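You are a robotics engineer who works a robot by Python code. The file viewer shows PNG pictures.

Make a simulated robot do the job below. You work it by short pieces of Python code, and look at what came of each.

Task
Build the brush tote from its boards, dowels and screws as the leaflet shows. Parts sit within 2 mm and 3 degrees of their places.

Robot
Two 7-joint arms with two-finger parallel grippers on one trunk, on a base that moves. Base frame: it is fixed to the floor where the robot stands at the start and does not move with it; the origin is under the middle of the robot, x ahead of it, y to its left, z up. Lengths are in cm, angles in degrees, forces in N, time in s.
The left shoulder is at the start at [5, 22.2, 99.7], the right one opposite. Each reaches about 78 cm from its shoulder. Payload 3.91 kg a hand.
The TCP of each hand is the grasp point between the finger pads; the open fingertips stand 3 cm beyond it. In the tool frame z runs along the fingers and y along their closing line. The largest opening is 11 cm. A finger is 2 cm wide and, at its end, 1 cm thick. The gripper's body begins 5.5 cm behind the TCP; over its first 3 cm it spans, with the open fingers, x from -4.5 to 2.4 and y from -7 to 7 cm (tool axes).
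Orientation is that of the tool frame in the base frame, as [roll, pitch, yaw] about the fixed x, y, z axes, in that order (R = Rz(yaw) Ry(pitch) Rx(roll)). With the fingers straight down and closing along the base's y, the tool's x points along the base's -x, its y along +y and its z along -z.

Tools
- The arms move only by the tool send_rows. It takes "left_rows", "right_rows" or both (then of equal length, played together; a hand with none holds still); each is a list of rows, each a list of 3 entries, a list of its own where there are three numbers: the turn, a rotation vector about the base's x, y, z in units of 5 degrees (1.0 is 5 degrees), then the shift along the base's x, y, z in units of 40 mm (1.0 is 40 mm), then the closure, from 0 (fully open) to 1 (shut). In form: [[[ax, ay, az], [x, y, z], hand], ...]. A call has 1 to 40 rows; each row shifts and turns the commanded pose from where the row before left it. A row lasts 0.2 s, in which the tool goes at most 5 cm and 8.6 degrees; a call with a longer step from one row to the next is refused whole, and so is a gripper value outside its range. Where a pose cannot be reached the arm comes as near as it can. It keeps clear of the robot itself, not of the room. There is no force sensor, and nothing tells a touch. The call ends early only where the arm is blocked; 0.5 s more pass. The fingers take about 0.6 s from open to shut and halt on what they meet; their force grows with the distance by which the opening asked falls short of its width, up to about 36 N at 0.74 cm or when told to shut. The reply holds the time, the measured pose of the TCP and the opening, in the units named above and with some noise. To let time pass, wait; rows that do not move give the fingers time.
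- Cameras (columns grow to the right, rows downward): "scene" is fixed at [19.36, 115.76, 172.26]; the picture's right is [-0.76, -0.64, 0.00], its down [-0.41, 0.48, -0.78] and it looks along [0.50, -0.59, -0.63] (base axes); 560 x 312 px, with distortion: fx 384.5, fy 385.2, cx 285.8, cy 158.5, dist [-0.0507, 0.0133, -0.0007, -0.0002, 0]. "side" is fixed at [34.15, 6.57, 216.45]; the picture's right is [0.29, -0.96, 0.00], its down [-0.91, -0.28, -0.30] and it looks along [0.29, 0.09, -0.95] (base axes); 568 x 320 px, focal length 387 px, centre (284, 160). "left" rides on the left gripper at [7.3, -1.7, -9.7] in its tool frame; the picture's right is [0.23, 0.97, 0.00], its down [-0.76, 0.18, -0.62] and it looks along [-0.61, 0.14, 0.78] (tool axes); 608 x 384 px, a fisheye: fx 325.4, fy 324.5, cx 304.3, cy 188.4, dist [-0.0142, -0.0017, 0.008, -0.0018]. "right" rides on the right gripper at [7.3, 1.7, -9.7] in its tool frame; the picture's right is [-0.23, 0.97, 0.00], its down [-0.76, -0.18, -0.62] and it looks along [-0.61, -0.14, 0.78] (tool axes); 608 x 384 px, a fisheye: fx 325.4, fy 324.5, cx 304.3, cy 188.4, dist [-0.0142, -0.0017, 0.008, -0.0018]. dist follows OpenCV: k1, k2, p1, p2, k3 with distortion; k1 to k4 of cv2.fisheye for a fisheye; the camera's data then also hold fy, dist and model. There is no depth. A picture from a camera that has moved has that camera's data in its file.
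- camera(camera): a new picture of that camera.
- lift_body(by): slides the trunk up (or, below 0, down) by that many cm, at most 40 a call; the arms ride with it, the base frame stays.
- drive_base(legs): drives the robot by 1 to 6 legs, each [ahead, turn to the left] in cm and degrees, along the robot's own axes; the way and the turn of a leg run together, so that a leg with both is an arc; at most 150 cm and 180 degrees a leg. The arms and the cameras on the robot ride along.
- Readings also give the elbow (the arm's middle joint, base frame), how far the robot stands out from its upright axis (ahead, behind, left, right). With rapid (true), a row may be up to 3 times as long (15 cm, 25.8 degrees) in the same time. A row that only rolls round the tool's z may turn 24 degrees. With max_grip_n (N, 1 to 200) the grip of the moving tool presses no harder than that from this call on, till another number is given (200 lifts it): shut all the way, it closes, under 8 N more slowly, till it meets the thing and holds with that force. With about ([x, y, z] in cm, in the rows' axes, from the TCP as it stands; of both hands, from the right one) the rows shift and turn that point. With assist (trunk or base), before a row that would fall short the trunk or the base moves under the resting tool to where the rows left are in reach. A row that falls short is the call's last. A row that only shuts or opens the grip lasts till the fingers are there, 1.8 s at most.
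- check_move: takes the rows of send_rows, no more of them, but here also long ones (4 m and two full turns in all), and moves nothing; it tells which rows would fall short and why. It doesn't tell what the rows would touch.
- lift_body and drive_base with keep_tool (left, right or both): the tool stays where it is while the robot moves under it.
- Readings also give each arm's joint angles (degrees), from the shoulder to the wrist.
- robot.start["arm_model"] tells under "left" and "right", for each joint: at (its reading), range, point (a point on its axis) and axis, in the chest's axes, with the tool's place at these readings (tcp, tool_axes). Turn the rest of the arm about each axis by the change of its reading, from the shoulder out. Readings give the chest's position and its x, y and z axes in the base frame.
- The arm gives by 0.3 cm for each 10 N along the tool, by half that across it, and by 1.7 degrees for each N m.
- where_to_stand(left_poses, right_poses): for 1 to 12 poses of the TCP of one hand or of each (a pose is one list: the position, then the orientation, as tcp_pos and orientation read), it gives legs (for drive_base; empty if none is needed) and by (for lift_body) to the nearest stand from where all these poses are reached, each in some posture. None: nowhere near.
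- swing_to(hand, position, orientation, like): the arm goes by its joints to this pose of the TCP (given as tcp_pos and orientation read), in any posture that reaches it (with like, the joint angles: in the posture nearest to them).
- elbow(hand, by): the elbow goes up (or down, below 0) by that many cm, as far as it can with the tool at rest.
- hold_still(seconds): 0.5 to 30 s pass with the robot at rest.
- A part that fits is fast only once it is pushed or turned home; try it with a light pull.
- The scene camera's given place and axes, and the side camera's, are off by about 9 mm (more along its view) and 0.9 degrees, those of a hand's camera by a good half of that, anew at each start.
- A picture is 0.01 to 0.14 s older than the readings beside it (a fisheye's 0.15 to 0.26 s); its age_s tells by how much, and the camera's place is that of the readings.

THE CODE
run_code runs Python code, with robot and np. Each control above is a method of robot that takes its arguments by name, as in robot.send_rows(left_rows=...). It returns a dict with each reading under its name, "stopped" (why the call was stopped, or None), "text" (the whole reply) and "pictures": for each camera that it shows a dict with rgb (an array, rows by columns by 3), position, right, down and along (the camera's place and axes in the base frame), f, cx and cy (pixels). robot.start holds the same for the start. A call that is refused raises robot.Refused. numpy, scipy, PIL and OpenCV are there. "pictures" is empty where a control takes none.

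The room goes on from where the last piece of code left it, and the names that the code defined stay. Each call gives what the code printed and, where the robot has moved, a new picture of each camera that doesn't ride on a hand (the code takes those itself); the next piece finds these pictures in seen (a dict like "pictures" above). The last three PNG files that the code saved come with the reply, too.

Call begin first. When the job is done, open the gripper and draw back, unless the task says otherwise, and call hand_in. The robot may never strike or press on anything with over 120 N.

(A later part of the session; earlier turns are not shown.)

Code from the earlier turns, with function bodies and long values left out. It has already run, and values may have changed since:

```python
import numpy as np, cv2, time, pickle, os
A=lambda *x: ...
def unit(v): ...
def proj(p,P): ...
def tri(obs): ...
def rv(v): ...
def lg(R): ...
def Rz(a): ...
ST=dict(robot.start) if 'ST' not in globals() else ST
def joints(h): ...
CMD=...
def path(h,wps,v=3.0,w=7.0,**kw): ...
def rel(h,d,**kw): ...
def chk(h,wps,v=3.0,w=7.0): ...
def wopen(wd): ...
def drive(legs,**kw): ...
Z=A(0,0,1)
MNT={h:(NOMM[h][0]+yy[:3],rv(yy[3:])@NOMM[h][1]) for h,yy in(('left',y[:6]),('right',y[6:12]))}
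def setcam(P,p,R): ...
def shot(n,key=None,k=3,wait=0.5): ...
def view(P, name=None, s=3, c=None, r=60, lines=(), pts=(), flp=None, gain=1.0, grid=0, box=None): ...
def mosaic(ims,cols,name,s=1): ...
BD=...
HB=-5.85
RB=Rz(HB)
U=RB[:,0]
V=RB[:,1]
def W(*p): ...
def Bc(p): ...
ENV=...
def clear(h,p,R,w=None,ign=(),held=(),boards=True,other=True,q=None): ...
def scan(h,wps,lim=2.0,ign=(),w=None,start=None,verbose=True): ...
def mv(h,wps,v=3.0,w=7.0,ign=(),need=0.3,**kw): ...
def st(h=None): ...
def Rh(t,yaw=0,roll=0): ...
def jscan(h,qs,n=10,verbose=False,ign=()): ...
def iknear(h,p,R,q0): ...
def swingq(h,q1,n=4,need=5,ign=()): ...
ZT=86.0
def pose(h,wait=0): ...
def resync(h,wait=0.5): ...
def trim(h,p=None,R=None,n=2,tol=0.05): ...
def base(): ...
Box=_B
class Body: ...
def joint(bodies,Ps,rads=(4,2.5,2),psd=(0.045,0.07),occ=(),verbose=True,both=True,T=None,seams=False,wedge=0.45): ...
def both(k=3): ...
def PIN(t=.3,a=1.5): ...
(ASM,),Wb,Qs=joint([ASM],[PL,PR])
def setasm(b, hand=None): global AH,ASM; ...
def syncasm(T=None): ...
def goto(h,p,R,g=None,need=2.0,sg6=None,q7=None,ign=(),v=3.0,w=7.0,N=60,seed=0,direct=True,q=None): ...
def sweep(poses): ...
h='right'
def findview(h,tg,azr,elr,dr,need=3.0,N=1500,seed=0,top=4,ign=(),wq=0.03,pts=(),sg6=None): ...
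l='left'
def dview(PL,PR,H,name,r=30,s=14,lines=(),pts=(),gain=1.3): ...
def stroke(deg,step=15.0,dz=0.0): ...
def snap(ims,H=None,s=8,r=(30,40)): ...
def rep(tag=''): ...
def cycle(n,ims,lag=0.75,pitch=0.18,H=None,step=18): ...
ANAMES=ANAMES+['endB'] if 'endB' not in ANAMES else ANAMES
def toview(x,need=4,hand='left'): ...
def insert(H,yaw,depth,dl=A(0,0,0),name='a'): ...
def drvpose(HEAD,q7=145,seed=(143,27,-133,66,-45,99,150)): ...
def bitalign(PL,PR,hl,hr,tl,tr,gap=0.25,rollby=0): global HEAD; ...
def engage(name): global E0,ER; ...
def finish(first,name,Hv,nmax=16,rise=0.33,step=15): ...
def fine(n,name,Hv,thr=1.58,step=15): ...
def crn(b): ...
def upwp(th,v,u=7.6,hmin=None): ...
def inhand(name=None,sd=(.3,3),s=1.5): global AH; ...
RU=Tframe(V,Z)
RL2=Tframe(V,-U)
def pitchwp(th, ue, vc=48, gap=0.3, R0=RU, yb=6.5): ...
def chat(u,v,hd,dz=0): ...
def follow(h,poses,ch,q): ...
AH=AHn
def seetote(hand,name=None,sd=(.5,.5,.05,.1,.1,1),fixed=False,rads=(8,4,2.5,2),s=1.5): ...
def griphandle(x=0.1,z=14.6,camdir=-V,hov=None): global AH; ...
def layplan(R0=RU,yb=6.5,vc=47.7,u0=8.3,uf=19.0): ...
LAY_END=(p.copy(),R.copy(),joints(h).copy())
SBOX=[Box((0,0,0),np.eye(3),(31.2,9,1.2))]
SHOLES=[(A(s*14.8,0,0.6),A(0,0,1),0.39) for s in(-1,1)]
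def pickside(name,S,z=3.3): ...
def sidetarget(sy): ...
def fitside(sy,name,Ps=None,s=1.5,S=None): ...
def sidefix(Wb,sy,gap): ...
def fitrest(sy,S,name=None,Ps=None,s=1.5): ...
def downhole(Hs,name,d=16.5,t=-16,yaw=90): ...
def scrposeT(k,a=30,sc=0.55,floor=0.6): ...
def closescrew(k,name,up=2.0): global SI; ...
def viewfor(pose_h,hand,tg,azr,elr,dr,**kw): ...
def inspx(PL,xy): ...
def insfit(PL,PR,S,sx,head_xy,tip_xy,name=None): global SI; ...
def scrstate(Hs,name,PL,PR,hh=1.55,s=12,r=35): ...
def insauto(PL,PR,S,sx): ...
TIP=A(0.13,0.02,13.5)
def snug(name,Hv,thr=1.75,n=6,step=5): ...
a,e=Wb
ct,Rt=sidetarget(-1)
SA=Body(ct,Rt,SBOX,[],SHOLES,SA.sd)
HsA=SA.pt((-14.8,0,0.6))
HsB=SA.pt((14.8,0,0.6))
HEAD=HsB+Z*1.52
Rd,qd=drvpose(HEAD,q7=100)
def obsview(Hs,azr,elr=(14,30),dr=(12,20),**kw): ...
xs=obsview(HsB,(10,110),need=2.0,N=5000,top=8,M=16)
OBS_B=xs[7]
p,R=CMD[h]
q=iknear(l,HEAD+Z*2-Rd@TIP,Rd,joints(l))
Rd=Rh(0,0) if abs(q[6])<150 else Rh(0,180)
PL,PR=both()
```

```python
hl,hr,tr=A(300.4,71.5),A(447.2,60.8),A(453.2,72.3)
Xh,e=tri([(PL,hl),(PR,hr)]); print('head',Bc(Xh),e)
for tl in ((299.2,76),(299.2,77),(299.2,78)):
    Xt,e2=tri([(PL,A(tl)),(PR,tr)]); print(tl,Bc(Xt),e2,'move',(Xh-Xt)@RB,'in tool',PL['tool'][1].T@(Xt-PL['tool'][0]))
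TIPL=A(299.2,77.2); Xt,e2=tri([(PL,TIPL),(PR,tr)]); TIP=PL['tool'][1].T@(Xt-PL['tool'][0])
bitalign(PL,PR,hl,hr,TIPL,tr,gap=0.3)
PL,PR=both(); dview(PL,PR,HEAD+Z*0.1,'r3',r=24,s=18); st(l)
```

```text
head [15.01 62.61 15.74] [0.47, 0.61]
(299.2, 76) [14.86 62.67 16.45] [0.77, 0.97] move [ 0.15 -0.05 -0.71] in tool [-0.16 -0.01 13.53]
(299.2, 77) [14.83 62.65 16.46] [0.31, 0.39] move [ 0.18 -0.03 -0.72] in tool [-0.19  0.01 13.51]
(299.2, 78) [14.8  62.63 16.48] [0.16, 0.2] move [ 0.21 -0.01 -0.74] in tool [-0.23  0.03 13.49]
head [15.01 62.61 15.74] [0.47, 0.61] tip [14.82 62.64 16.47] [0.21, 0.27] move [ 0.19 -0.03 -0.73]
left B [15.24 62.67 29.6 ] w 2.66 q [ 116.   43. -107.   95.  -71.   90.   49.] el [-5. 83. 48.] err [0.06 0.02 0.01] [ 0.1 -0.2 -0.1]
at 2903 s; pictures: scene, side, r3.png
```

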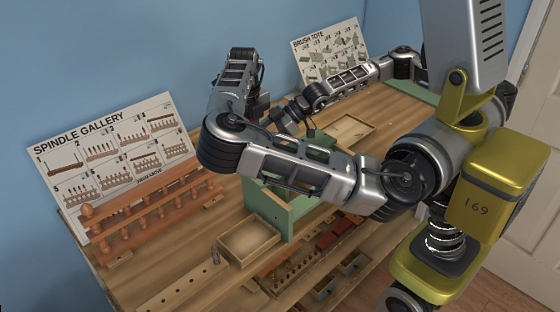

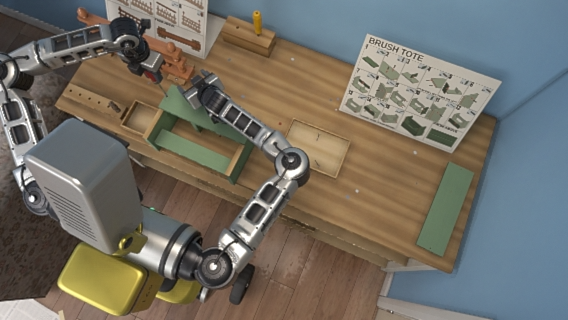

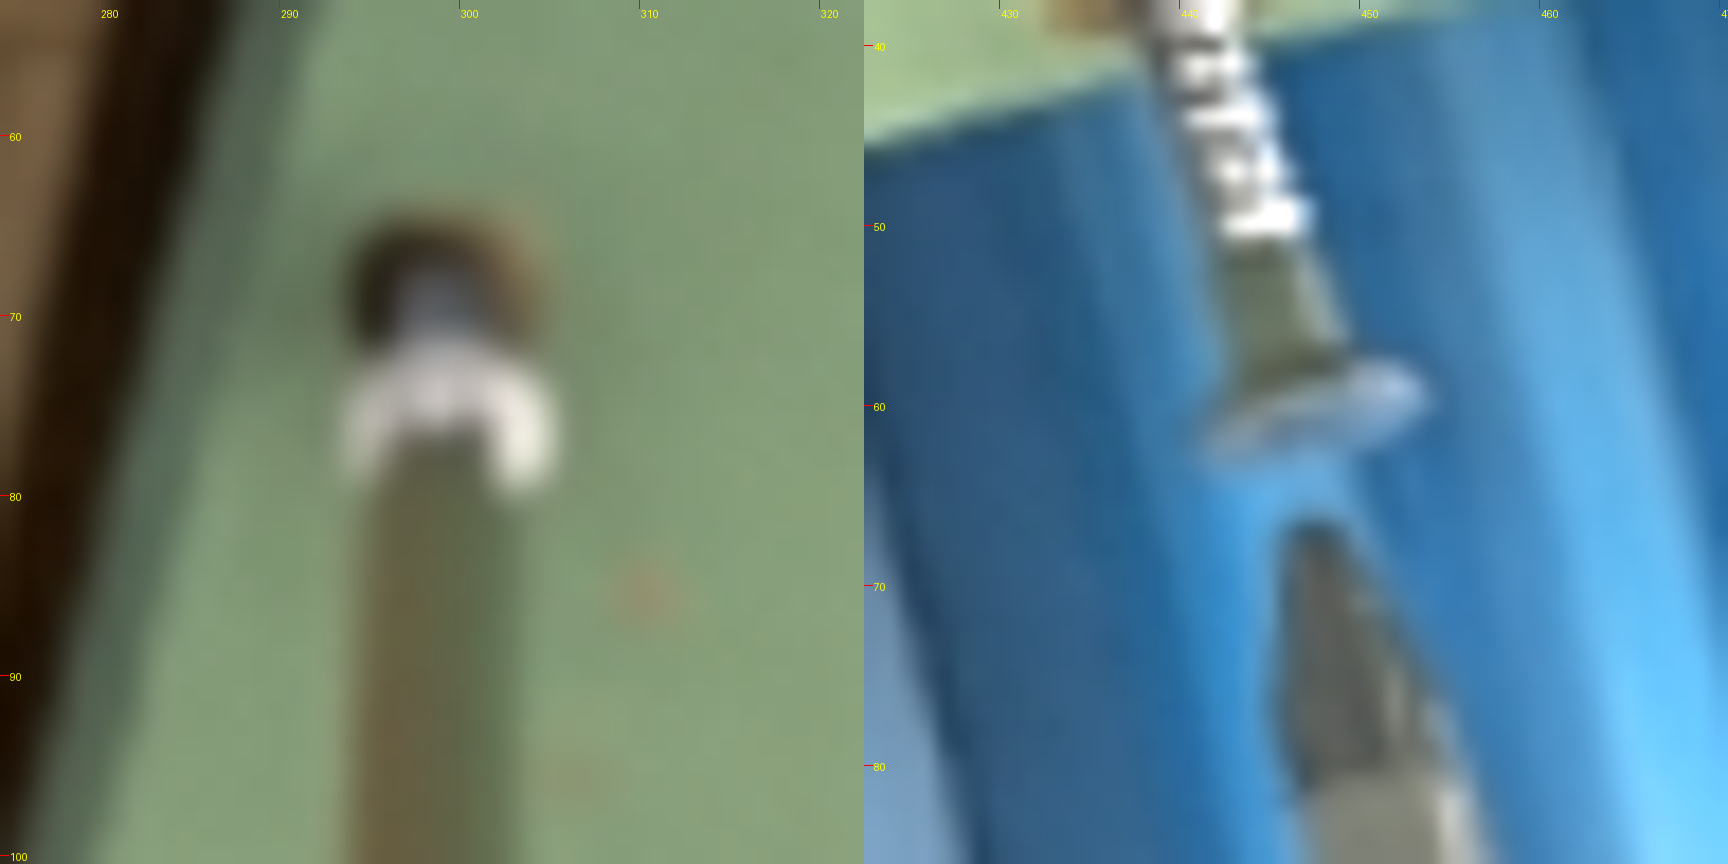

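```python
bitalign(PL,PR,(299.5,76.6),(447.3,60.5),TIPL,(447.3,66.2),gap=0.22)
engage('r4')
```

```text
head [15.   62.6  15.73] [0.58, 0.73] tip [15.08 62.63 16.05] [0.38, 0.47] move [-0.08 -0.03 -0.32]
contact [-0.08 -0.09  0.33] [14.87 62.63 15.53]
0 [-0.06 -0.09  0.31] [14.89 62.57 15.57]
1 [ 0.08 -0.04  0.33] [14.99 62.6  15.53]
2 [ 0.04 -0.1   0.33] [15.03 62.59 15.46]
3 [ 0.07 -0.09  0.34] [15.01 62.71 15.51]
4 [ 0.08 -0.06  0.33] [15.07 62.71 15.45]
5 [ 0.11 -0.09  0.32] [15.16 62.72 15.53]
pressed lag [ 0.07 -0.2   0.55] tip [15.19 62.65 15.44] q7 -46 ang err [-0.02  0.29  0.13] R [-0.09 -0.02  0.  ] 2.66
at 2913 s; pictures: scene, side, r4.png
```

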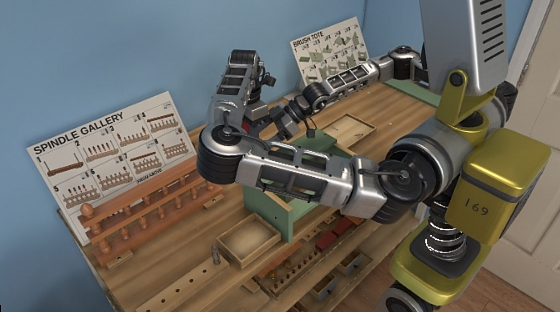

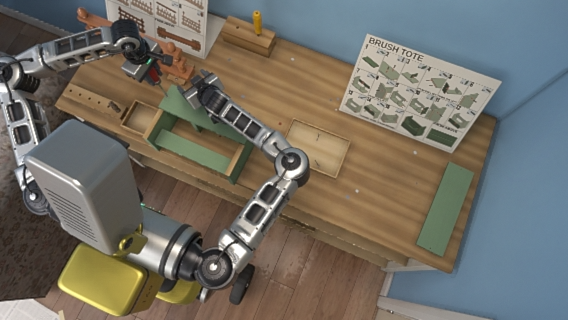

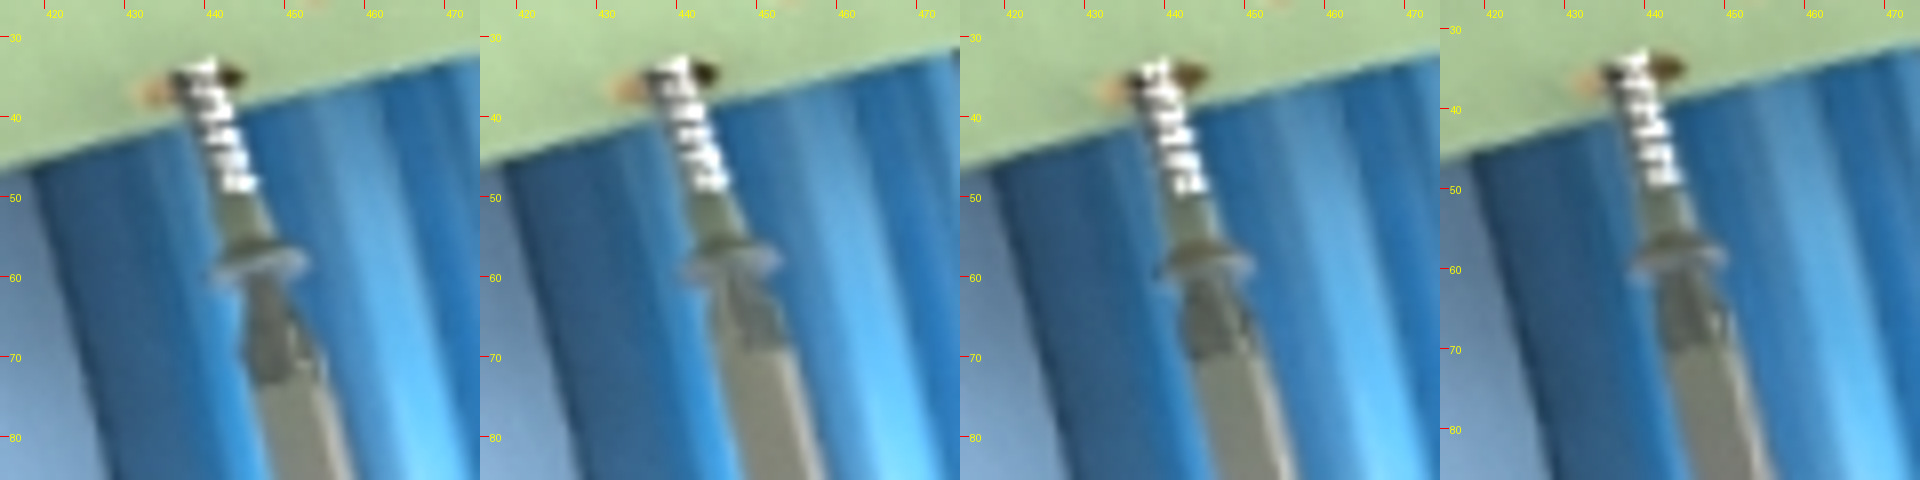

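```python
rel(l,-U*0.13,v=0.3); TIP=A(0,0,13.5)
ims=[]; cycle(4,ims,lag=0.75,H=HsB+Z*0.9); mosaic(ims,4,'r5'); st()
```

```text
0 +97 lag [ 0.04 -0.06  0.7 ] tip [14.97 62.51 15.42] q7 -141 ang err [-0.06  0.52 -0.1 ] R [-0.13 -0.02  0.03] 2.66
1 +283 lag [ 0.03 -0.1   0.74] tip [14.96 62.69 15.23] q7 -138 ang err [-0.47  0.63 -0.11] R [-0.14 -0.01  0.04] 2.66
2 +283 lag [-0.08 -0.03  0.64] tip [15.   62.76 15.03] q7 -138 ang err [-0.56  0.7  -0.28] R [-0.13 -0.02  0.03] 2.66
3 +283 lag [0.06 0.01 0.93] tip [15.   62.72 15.01] q7 -139 ang err [-0.39  0.55 -0.33] R [-0.2   0.01  0.06] 2.67
left B [14.87 62.67 28.56] w 2.7 q [ 121.   42. -115.   97.  -69.   85.  142.] el [-6. 83. 49.] err [-0.1   0.06  0.94] [ 0.8 -1.  -0.6]
right B [20.38 53.73 20.52] w 7.95 q [  88.   16. -100.   88. -111.   25. -156.] el [ 3. 13. 37.] err [-0.16 -0.12 -0.04] [ 0.2 -0.   0.3]
at 2942 s; pictures: scene, side, r5.png
```

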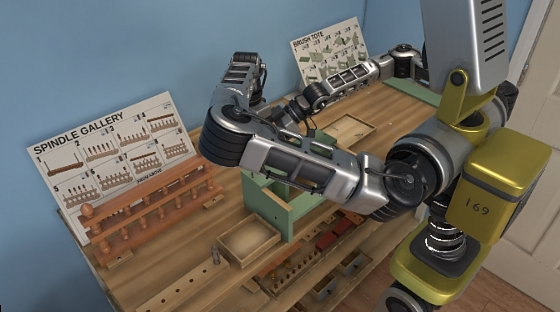

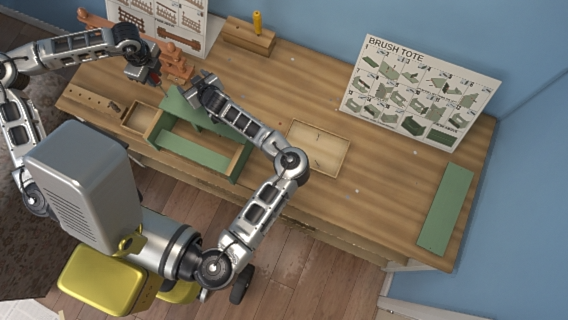

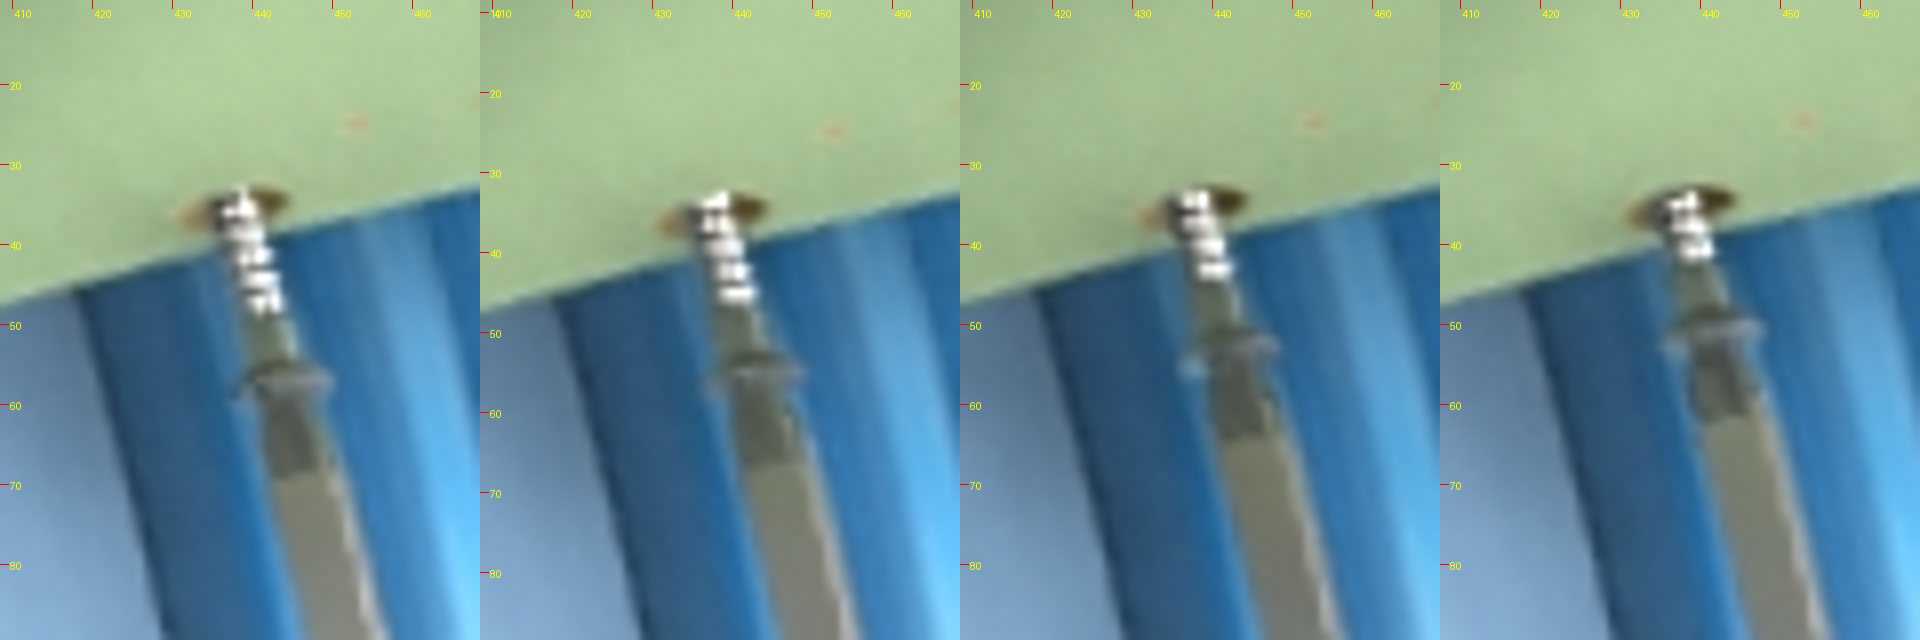

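```python
ims=[]; cycle(5,ims,lag=1.0,H=HsB+Z*0.5); mosaic(ims[-4:],4,'r6')
```

```text
0 +284 lag [ 0.13 -0.12  0.98] tip [15.08 62.58 14.85] q7 -138 ang err [-0.14  0.42 -0.57] R [-0.28  0.04  0.1 ] 2.7
1 +284 lag [-0.05 -0.1   0.95] tip [15.01 62.63 14.75] q7 -139 ang err [-0.39  0.67 -0.44] R [-0.3   0.04  0.14] 2.65
2 +284 lag [ 0.07 -0.16  0.82] tip [15.08 62.61 14.49] q7 -138 ang err [-0.39  0.71 -0.52] R [-0.28  0.03  0.12] 2.65
3 +284 lag [ 0.12 -0.15  1.01] tip [15.04 62.68 14.43] q7 -138 ang err [-0.61  0.61 -0.48] R [-0.21  0.02  0.14] 2.69
4 +284 lag [ 0.14 -0.21  0.99] tip [15.09 62.59 14.25] q7 -138 ang err [-0.5   0.77 -0.69] R [-0.21  0.03  0.11] 2.7
at 2978 s; pictures: scene, side, r6.png
```

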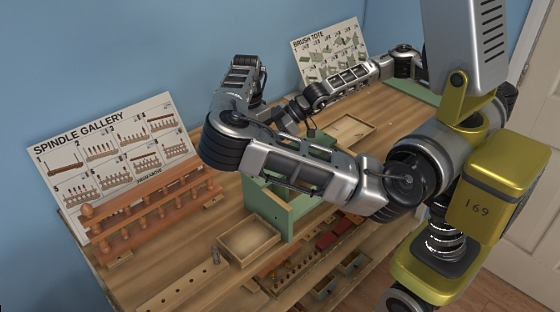

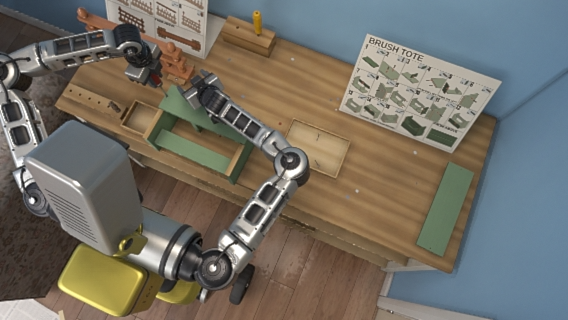

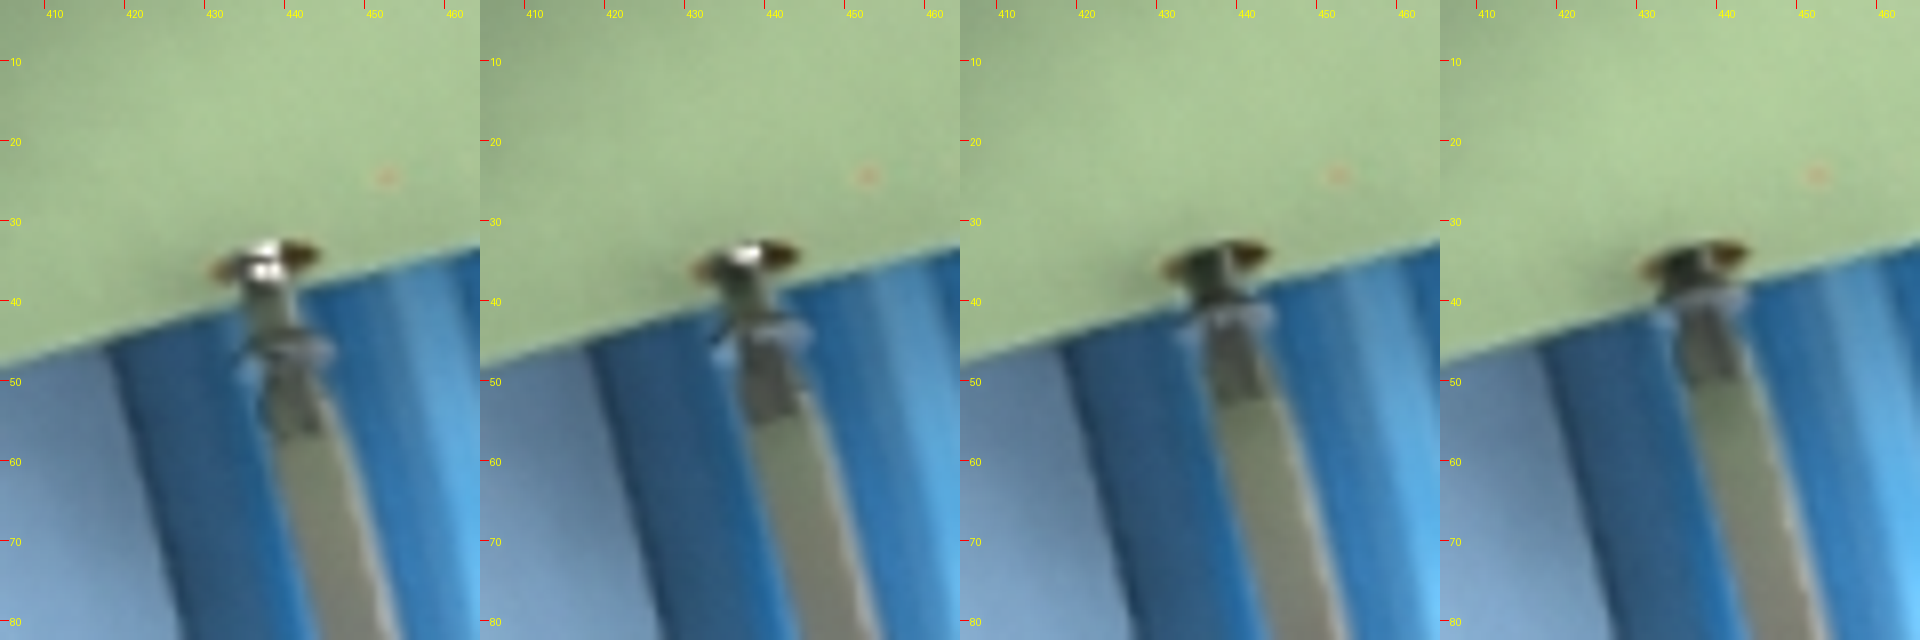

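```python
def fine2(n,name,Hv,thr=1.55,step=12,wmax=2.78):
    ims=[]; log=[]
    for i in range(n):
        if joints(l)[6]<-150: stroke(-(120-joints(l)[6]),22)
        stroke(step,6,step/360*0.18); z=CMD[l][1][:,2]; tt=[];ww=[]
        for k in range(4): tt.append(lg(CMD[l][1]@pose(l)[1].T)@z); ww.append(ST['left_grip_width'])
        t,w=np.mean(tt),np.mean(ww); log.append((round(float(t),2),round(float(w),2))); stop=t>thr or w>wmax or (t<0.2 and i>2)
        if i%3==2 or stop: snap(ims,Hv,s=12,r=20)
        if stop: break
    print(log); rep(); mosaic(ims[-4:],4,name); return log
ims=[]; cycle(2,ims,lag=1.2,H=HsB+Z*0.3); mosaic(ims,2,'r7')
log=fine2(22,'r8',HsB+Z*0.2)
```

```text
0 +284 lag [ 0.13 -0.14  1.23] tip [15.03 62.63 14.19] q7 -139 ang err [-0.47  0.5  -0.92] R [-0.22  0.04  0.15] 2.7
1 +284 lag [ 0.18 -0.09  1.22] tip [15.13 62.68 14.  ] q7 -139 ang err [-0.41  0.65 -0.71] R [-0.24  0.03  0.16] 2.7
[(-0.11, 2.7), (0.75, 2.7), (0.53, 2.7), (0.41, 2.7), (0.44, 2.7), (0.56, 2.7), (0.89, 2.7), (0.55, 2.7), (0.51, 2.7), (0.49, 2.7), (0.49, 2.7), (0.57, 2.7), (0.75, 2.7), (0.67, 2.7), (0.57, 2.7), (0.53, 2.7), (0.94, 2.7), (1.4, 2.7), (1.64, 2.7)]
 lag [ 0.06 -0.2   1.32] tip [15.04 62.5  13.91] q7 -82 ang err [-0.11  0.66 -1.57] R [-0.22  0.02  0.13] 2.7
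at 3011 s; pictures: scene, side, r7.png, r8.png
```

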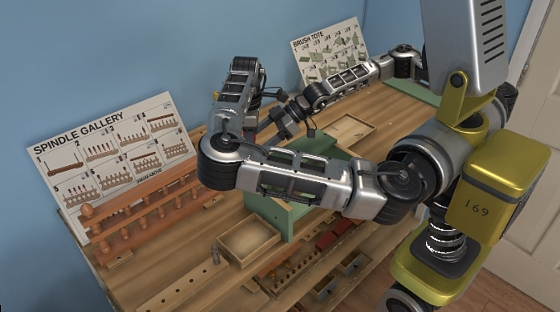

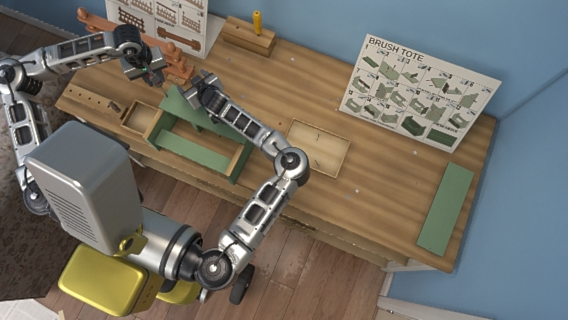

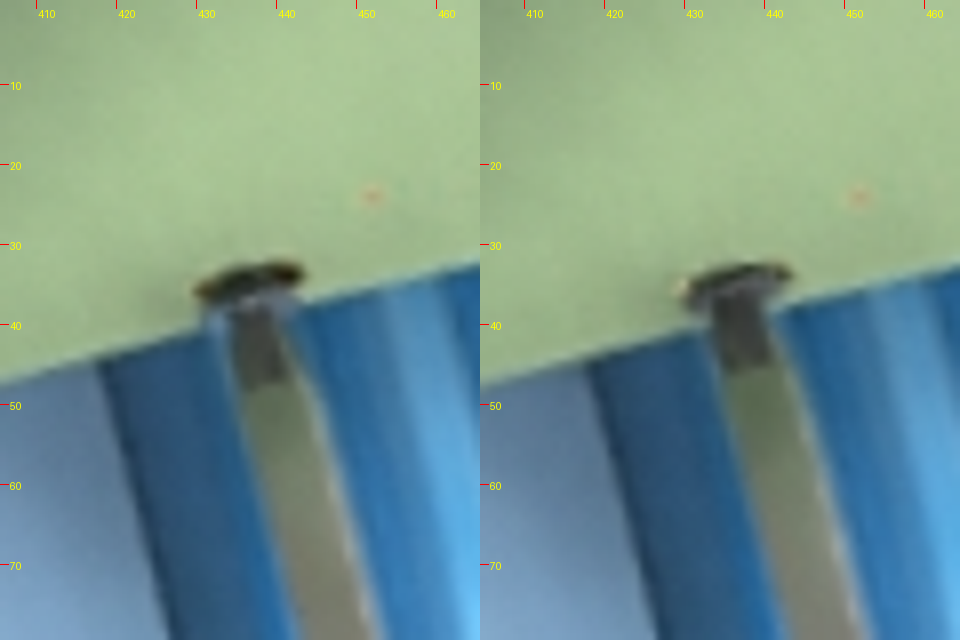

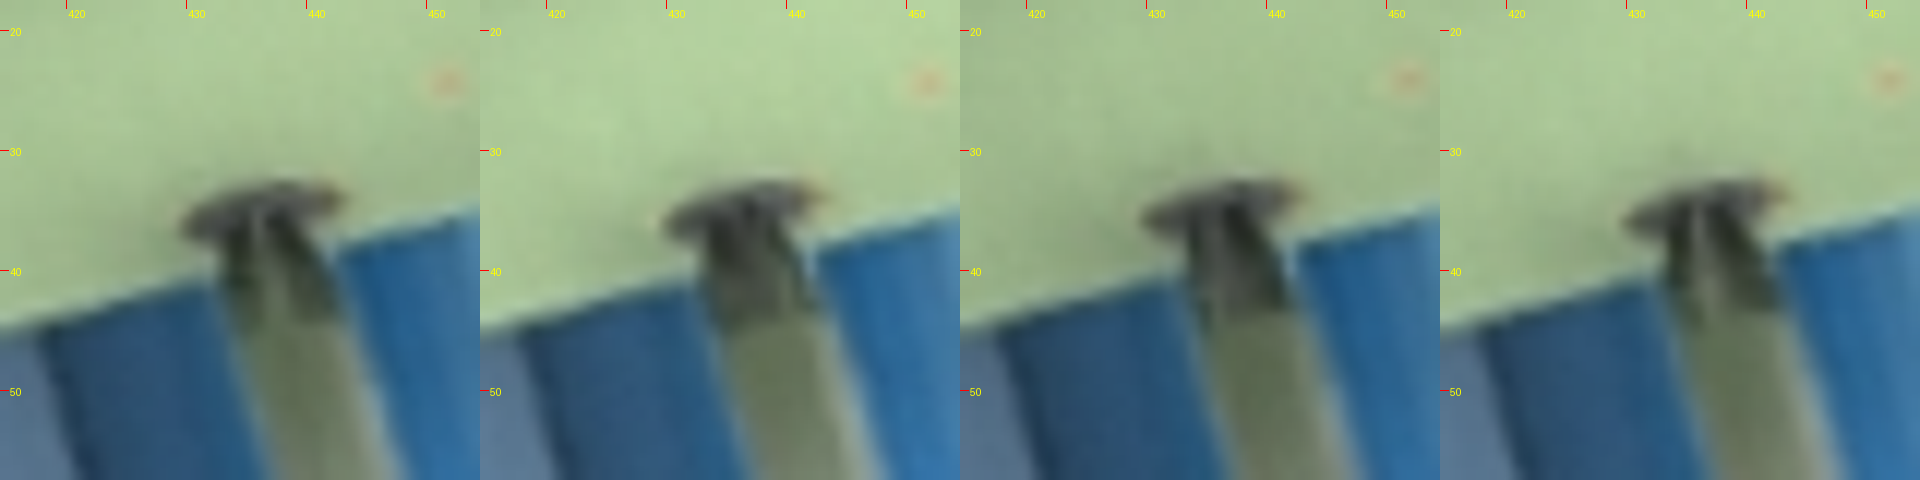

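```python
stroke(-30,10); rep()
rel(l,Z*1.3,v=0.5); rel(l,Z*3,v=0.8); st(l); del ENV['scrB']
PL,PR=both()
def refit(S,sy,Ps,name=None,piv=None):
    best=None
    for a0 in (0,-2):
        pv=ASM.c if piv is None else piv; c=pv+Rz(a0)@(ASM.c-pv); c2=pv+Rz(a0)@(S.c-pv)
        r=joint([Body(c,Rz(a0)@ASM.R,ASM.boxes,ASM.rods,[],[.6,.6,.005,.02,.02,3]),Body(c2,Rz(a0)@S.R,SBOX,[],SHOLES,[.6,.6,.005,.02,.02,3])],Ps,rads=(6,4,2.5,2),psd=(0.08,0.15),verbose=False)
        if best is None or joint.score>best[0]: best=(joint.score,r)
    L_,Wb,Qs=best[1]; a,e=Wb
    print('score %.0f'%best[0],'tote',Bc(a.c),'turn %.2f'%lg(a.R@ASM.R.T)[2],'side in tote',a.loc(e.c),'rel yaw %.2f'%(lg(e.R@S.R.T)[2]-lg(a.R@ASM.R.T)[2]))
    if name: mosaic([view(Q,None,1.5,lines=a.lines(Q,1)+e.lines(Q,0),gain=1.2) for Q in Qs],2,name)
    return a,e,Qs
a,e,Qs=refit(SA,-1,[PL,PR],'r9',HsB)
```

```text
lag [ 0.08 -0.22  1.32] tip [15.09 62.47 13.93] q7 -54 ang err [-0.13  0.74  0.28] R [-0.22  0.04  0.11] 2.7
left B [14.94 62.67 30.52] w 2.7 q [110.  44. -96.  95. -75.  96. -55.] el [-5. 84. 46.] err [-0.03  0.05  0.05] [-0.2  0.3 -0.3]
score 120 tote [18.47 47.71  6.5 ] turn 0.22 side in tote [ 0.02 -7.1   3.81] rel yaw -0.37
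at 3015 s; pictures: scene, side, r9.png
```

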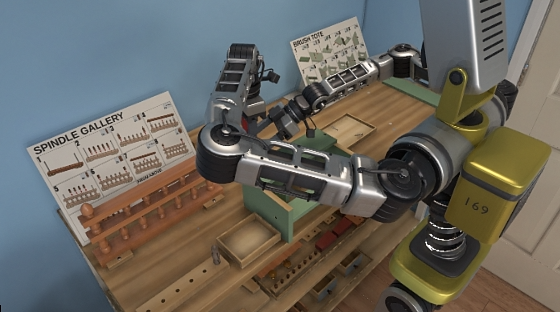

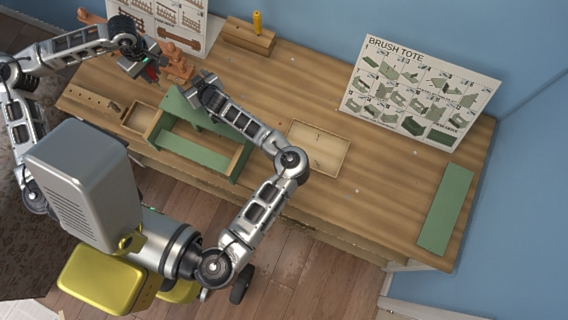

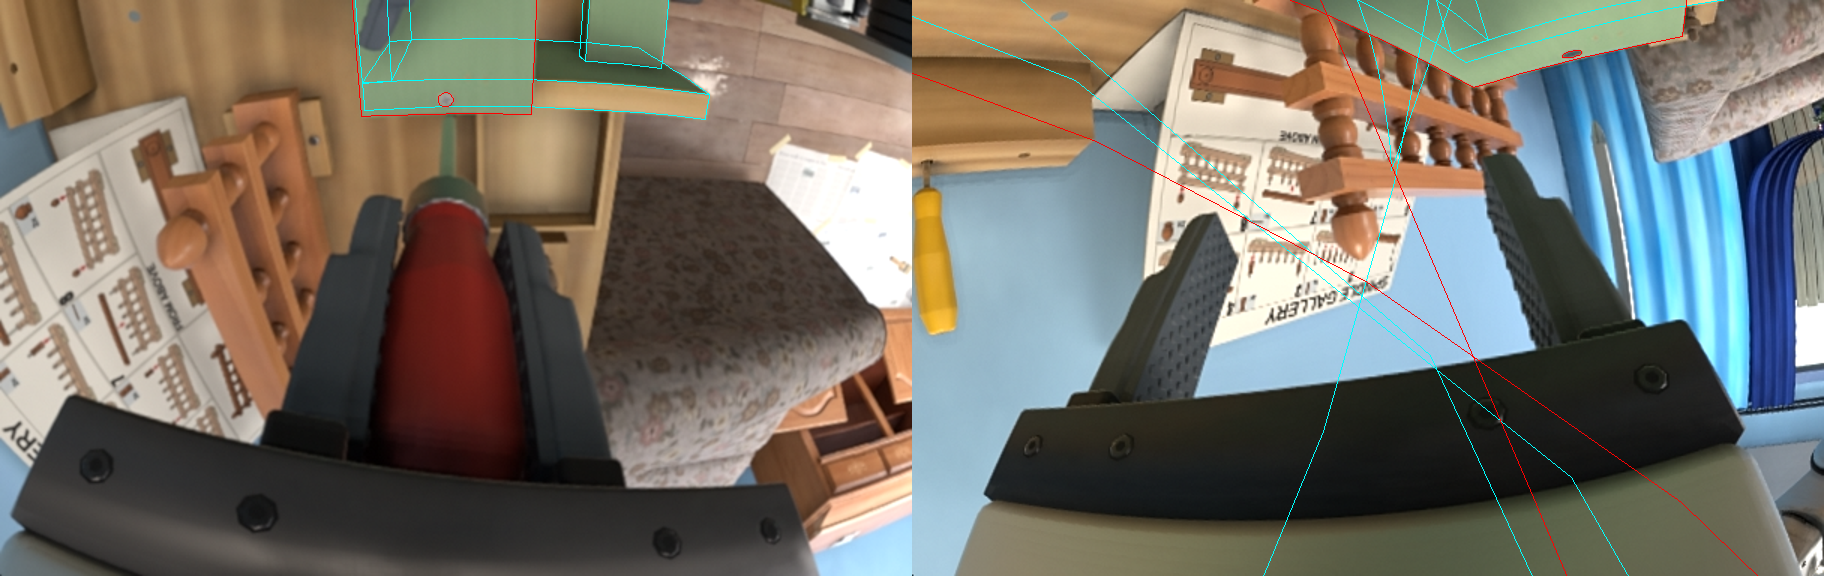

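```python
PARKL=(W(9.9,80,40),Rh(12,-50))
rel(l,Z*5,v=2); goto(l,*PARKL,need=4,sg6=1); st(l)
p,R=CMD[h]; mv(h,[(p+Z*8-V*5,R,None)],v=2.5)
R=Rh(50,90,180); p=HsA+Z*1.0-V*5.5
goto(h,p,R,need=2.5); st(h)
P=shot(h,k=5); a,e,Qs=refit(SA,-1,[P],None)
mosaic([view(P,None,1.5,lines=a.lines(Qs[0],1)+e.lines(Qs[0],0),gain=1.2),view(P,None,4.5,c=HsA-Z*1.0,r=(100,64),gain=1.4)],2,'s1')
```

```text
left B [ 9.82 79.84 39.91] w 2.7 q [ 137.   70. -110.   92.  -67.  103.  155.] el [-17.  91.  46.] err [-0.08 -0.16 -0.09] [ 0.2  0.3 -0.2]
right B [14.16 27.68 15.15] w 7.95 q [  83.   56. -100.   96.  -46.   49.  -74.] el [-8. -4. 35.] err [-0.2   0.11 -0.05] [-0.1 -0.3 -0.1]
score 120 tote [18.41 47.85  6.5 ] turn 0.05 side in tote [-0.02 -7.1   3.7 ] rel yaw 0.01
at 3031 s; pictures: scene, side, s1.png
```

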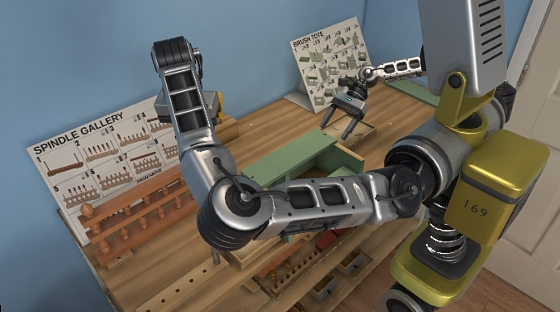

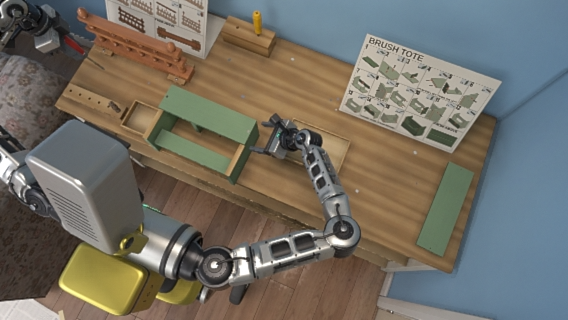

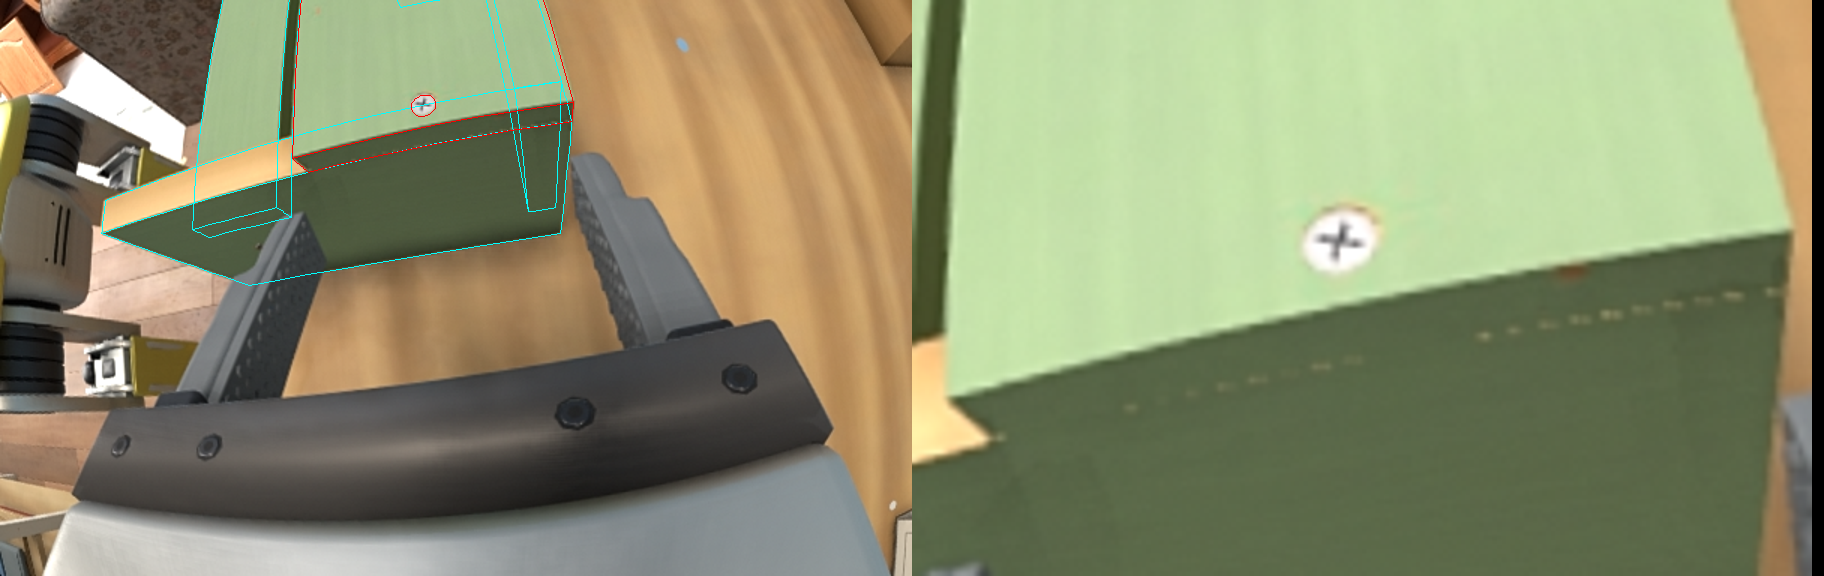

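```python
ANAMES.append('sideA')
setasm(Body(W(18.43,47.8,6.5),Rz(-1.43)@RL2,list(ASM.boxes)+[Box((0,-7.1,3.7),np.eye(3),(31.2,1.2,9))],ASM.rods,[],PIN(.1,.3)))
p,R=CMD[h]; mv(h,[(p+Z*8-V*3,R,wopen(5)),(W(8,20,32),R,None)],v=3); st(h)
def tostand():
    (u0,v0),h0=base(); s=sweep([(u0,v0,h0),(-50,v0,h0),(-50,v0,25)]); print(s); assert s[0]>4
    drive([[-50-u0,0]]); drive([[0,25-base()[1]]]); resync('left'); resync('right',0); print(base()); st()
def tobench(u=-30.9):
    (u0,v0),h0=base(); s=sweep([(u0,v0,h0),(u0,v0,0),(u,v0,0)]); print(s); assert s[0]>4
    drive([[0,-h0]]); (u0,v0),h0=base()
    if abs(h0)>1: drive([[0,-h0]]); (u0,v0),h0=base()
    drive([[u-u0,0]]); resync('left'); resync('right',0); print(base()); st()
tostand()
RLg=LAY_END[1]; pF=ASM.pt((0.1,0,14.6)); Rg=Rz(-1.6)@RLg
pre=(pF-U*10.5+Z*8,Rz(28)@rv(15*V)@Rg)
q1=iknear(h,*pre,[72,38,-110,128,-10,-92,20]); print(q1.round(0)); print(jscan(h,[q1],verbose=True))
```

```text
right B [ 7.93 19.93 31.91] w 4.94 q [102.  76. -91. 109. -42.  71. -60.] el [-17.  -9.  39.] err [-0.07 -0.07 -0.09] [-0.1 -0.3 -0.1]
(np.float64(16.5), 'right', ('fing', 'endA'), (-50, 42, 17))
base [10.08, 46.64, -6.0] [45.9, 29.3, 55.6, 56.7]
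base [9.9, 46.69, 19.4] [46.0, 29.3, 55.6, 56.7]
(array([-49.87,  41.9 ]), np.float64(25.392054629741867))
left B [-29.28  93.69  39.86] w 2.7 q [ 139.   69. -112.   92.  -67.  103.  154.] el [-59.  92.  46.] err [-0.03 -0.04  0.04] [-0.  0. -0.]
right B [-5.25 38.86 31.87] w 4.94 q [102.  76. -91. 109. -42.  71. -60.] el [-15.   2.  39.] err [ 0.05 -0.01 -0.07] [ 0. -0.  0.]
[  71.   41. -117.  132.  -21.  -94.   18.]
   [-5. 44. 31.] [-0.3  0.8 -0.5] el [-14.   4.  39.] ('body', 'sideA') 17.1
   [-5. 48. 30.] [-0.2  0.9 -0.4] el [-13.   5.  39.] ('body', 'sideA') 15.5
   [-4. 52. 29.] [-0.1  0.9 -0.3] el [-12.   6.  38.] ('body', 'endA') 14.1
   [-4. 54. 28.] [ 0.1  1.  -0.2] el [-11.   8.  37.] ('body', 'endA') 12.4
   [-4. 56. 26.] [ 0.2  1.  -0.2] el [-10.   9.  36.] ('fing', 'endB') 10.4
   [-3. 56. 24.] [ 0.4  0.9 -0.1] el [-9. 11. 35.] ('fing', 'endB') 8.3
   [-4. 56. 21.] [ 0.5  0.8 -0.1] el [-9. 13. 34.] ('fing', 'endB') 6.8
   [-4. 54. 19.] [ 0.7  0.7 -0.2] el [-8. 14. 32.] ('cam', 'endA') 7.1
   [-5. 51. 16.] [ 0.8  0.6 -0.2] el [-8. 16. 31.] ('fing', 'handle') 6.1
   [-7. 48. 14.] [ 0.9  0.4 -0.3] el [-8. 17. 29.] ('fing', 'handle') 5.7
(np.float64(5.7), ('fing', 'handle'))
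at 3037 s; pictures: scene, side
```

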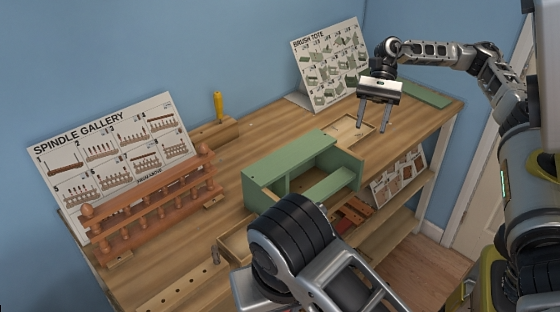

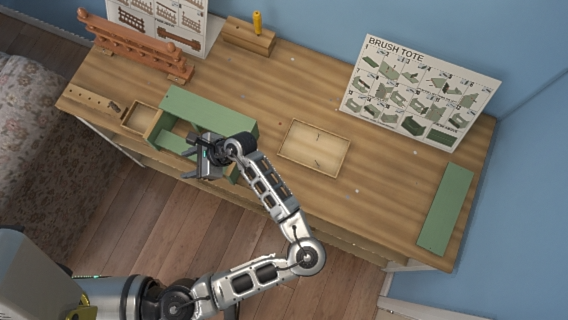

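```python
pre=(pF-U*11+Z*13,Rz(28)@rv(22*V)@Rg)
q1=iknear(h,*pre,[76,46,-103,138,0,-89,7]); print(q1.round(0)); swingq(h,q1,n=5,need=6); resync(h)
mv(h,[(pF-U*9.5,Rz(28)@Rg,None)],v=1.5,w=4,need=1.5); trim(h,pF-U*9.5,Rz(28)@Rg); st(h)
b,Q=seetote(h,'s2',sd=(.4,.4,.03,.05,.05,1))
```

```text
[  74.   44. -104.  141.   -3.  -95.    9.]
 swung (np.float64(9.8), ('fing', 'handle')) [  71.   44. -100.  141.   -4.  -95.    5.] asked [  74.   44. -104.  141.   -3.  -95.    9.]
right B [-5.66 48.38  6.47] w 4.94 q [  53.   36. -117.  108.  -49.  -93.   29.] el [-11.  18.  22.] err [ 0.    0.11 -0.03] [ 0.1 -0.1 -0.1]
  body 0 d [0.05 0.02 0.02 0.01 0.04 0.3 ] sd [0.06 0.06 0.03 0.04 0.04 0.2 ] n [333]
  pics [array([-0.  , -0.  , -0.04, -0.01, -0.04, -0.  ])] score 125
tote [18.48 47.83  6.52] turn [0.   0.04 0.3 ]
at 3049 s; pictures: scene, side, s2.png
```

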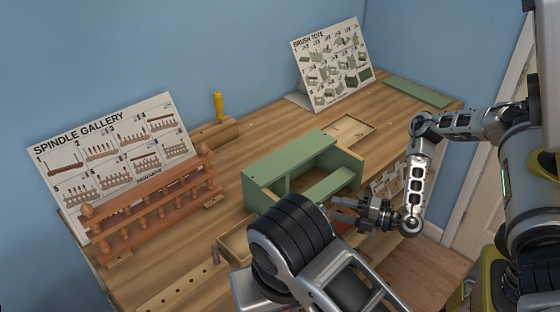

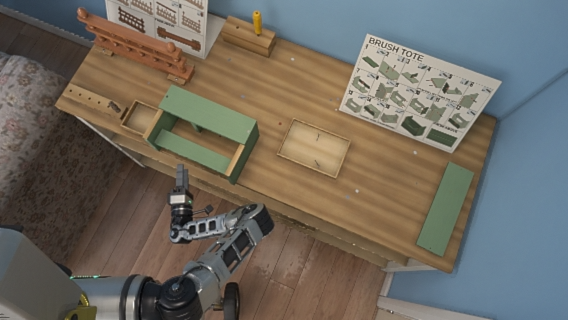

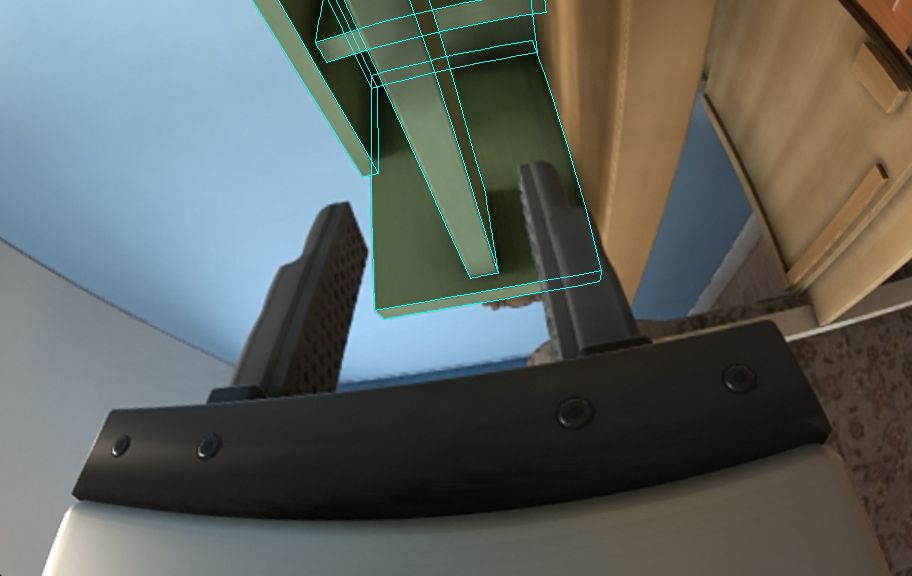

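```python
setasm(Body(W(18.46,47.82,6.5),Rz(-1.3)@RL2,ASM.boxes,ASM.rods,[],PIN(.1,.3)))
pF=ASM.pt((0.1,0,14.6)); Rg=Rz(-1.3)@np.array([-V,np.cross(U,-V),U]).T
mv(h,[(pF-U*4,Rz(10)@Rg,None)],v=1.2,w=4,need=1.0)
griphandle(); st(h)
def upplan(R0=RU,yb=6.5,vc=47.7,u0=8.3,uf=19.25,yaw0=0):
    out=[]
    for th in np.arange(90,-1,-7.5):
        t=np.radians(th); off=15.4*np.sin(t)-yb*np.cos(t); ue=min(u0+off,uf) if th<60 else uf
        gap=np.interp(th,[0,45,60,75,90],[1.5,1.2,0.7,0.35,0.1])
        p,R=pitchwp(th,ue,vc,gap,R0,yb); k=np.interp(th,[45,75],[0,1]); c=W(ue,vc,0); Rk=Rz(yaw0*k); out.append((c+Rk@(p-c),Rk@R,None))
    return out
UP=upplan(vc=47.8,yaw0=-1.3); print(Bc(UP[0][0]),Bc(CMD[h][0]),lg(UP[0][1]@CMD[h][1].T))
print(chk(h,UP)[:300]); print(scan(h,UP,lim=2.2))
```

```text
near: fing/handle 1.7@0
  near: fing/handle 1.7@0
w 1.57 [-0.01  0.   14.67] [-0.08 -0.04  0.02]
right B [ 3.79 48.21  6.52] w 1.57 q [  50.   25. -100.   88.  -33. -100.   26.] el [-12.  23.  20.] err [-0.08 -0.04  0.02] [ 0.   0.5 -0. ]
[ 3.78 48.14  6.74] [ 3.87 48.25  6.5 ] [0.03 0.55 0.01]
every row is in reach
  near: held:bottom/table 0.1@0, held:endB/table 0.1@0, held:endA/table 0.1@0, held:div/table 0.3@0, held:endB/tray2 1.2@0, held:sideA/table 1.5@12, held:sideA/tray2 1.7@12, body/table 2.0@0
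0.09999999999999387
at 3060 s; pictures: scene, side
```

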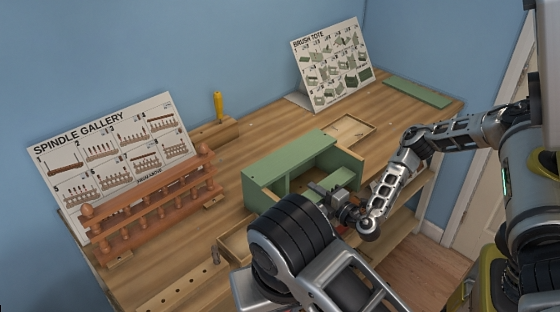

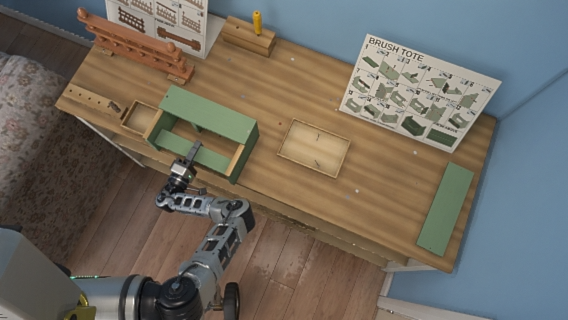

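```python
AH=Body(A(0.1,0,14.65),np.round(AH.R),AH.boxes,AH.rods,[],PIN(.15,1),h); syncasm()
UP=upplan(vc=47.95,yaw0=-1.3)
path(h,UP[:7],v=0.7,w=2.5); st(h)
path(h,UP[7:],v=0.8,w=2.5); st(h)
B1,W1,P=inhand('s3',sd=(.2,2)); print(Bc(W1.c),lg(W1.R@RU.T)@RB)
```

```text
right B [ 8.14 48.07 16.39] w 1.57 q [ 67.  37. -76. 103.  27. -92.  -4.] el [-8. 19. 29.] err [-0.12  0.02 -0.33] [-0.4  0.4  0.3]
right B [ 8.18 48.09 16.68] w 1.57 q [  72.   28.  -62.   71.   68. -102.  -28.] el [-7. 24. 30.] err [-0.12  0.04 -0.27] [-0.1 -0.6  0.5]
  body 0 d [ 0.11 -0.1  -0.1   0.4   0.71  0.35] sd [0.03 0.01 0.02 0.06 0.19 0.08] n [145]
  pics [array([-0., -0., -0.,  0.,  0., -0.])] score 45
in-hand d [ 0.11 -0.1  -0.1 ] [0.4  0.71 0.35]
[ 8.41 47.76  2.03] [-0.9  -1.15  0.07]
at 3070 s; pictures: scene, side, s3.png
```

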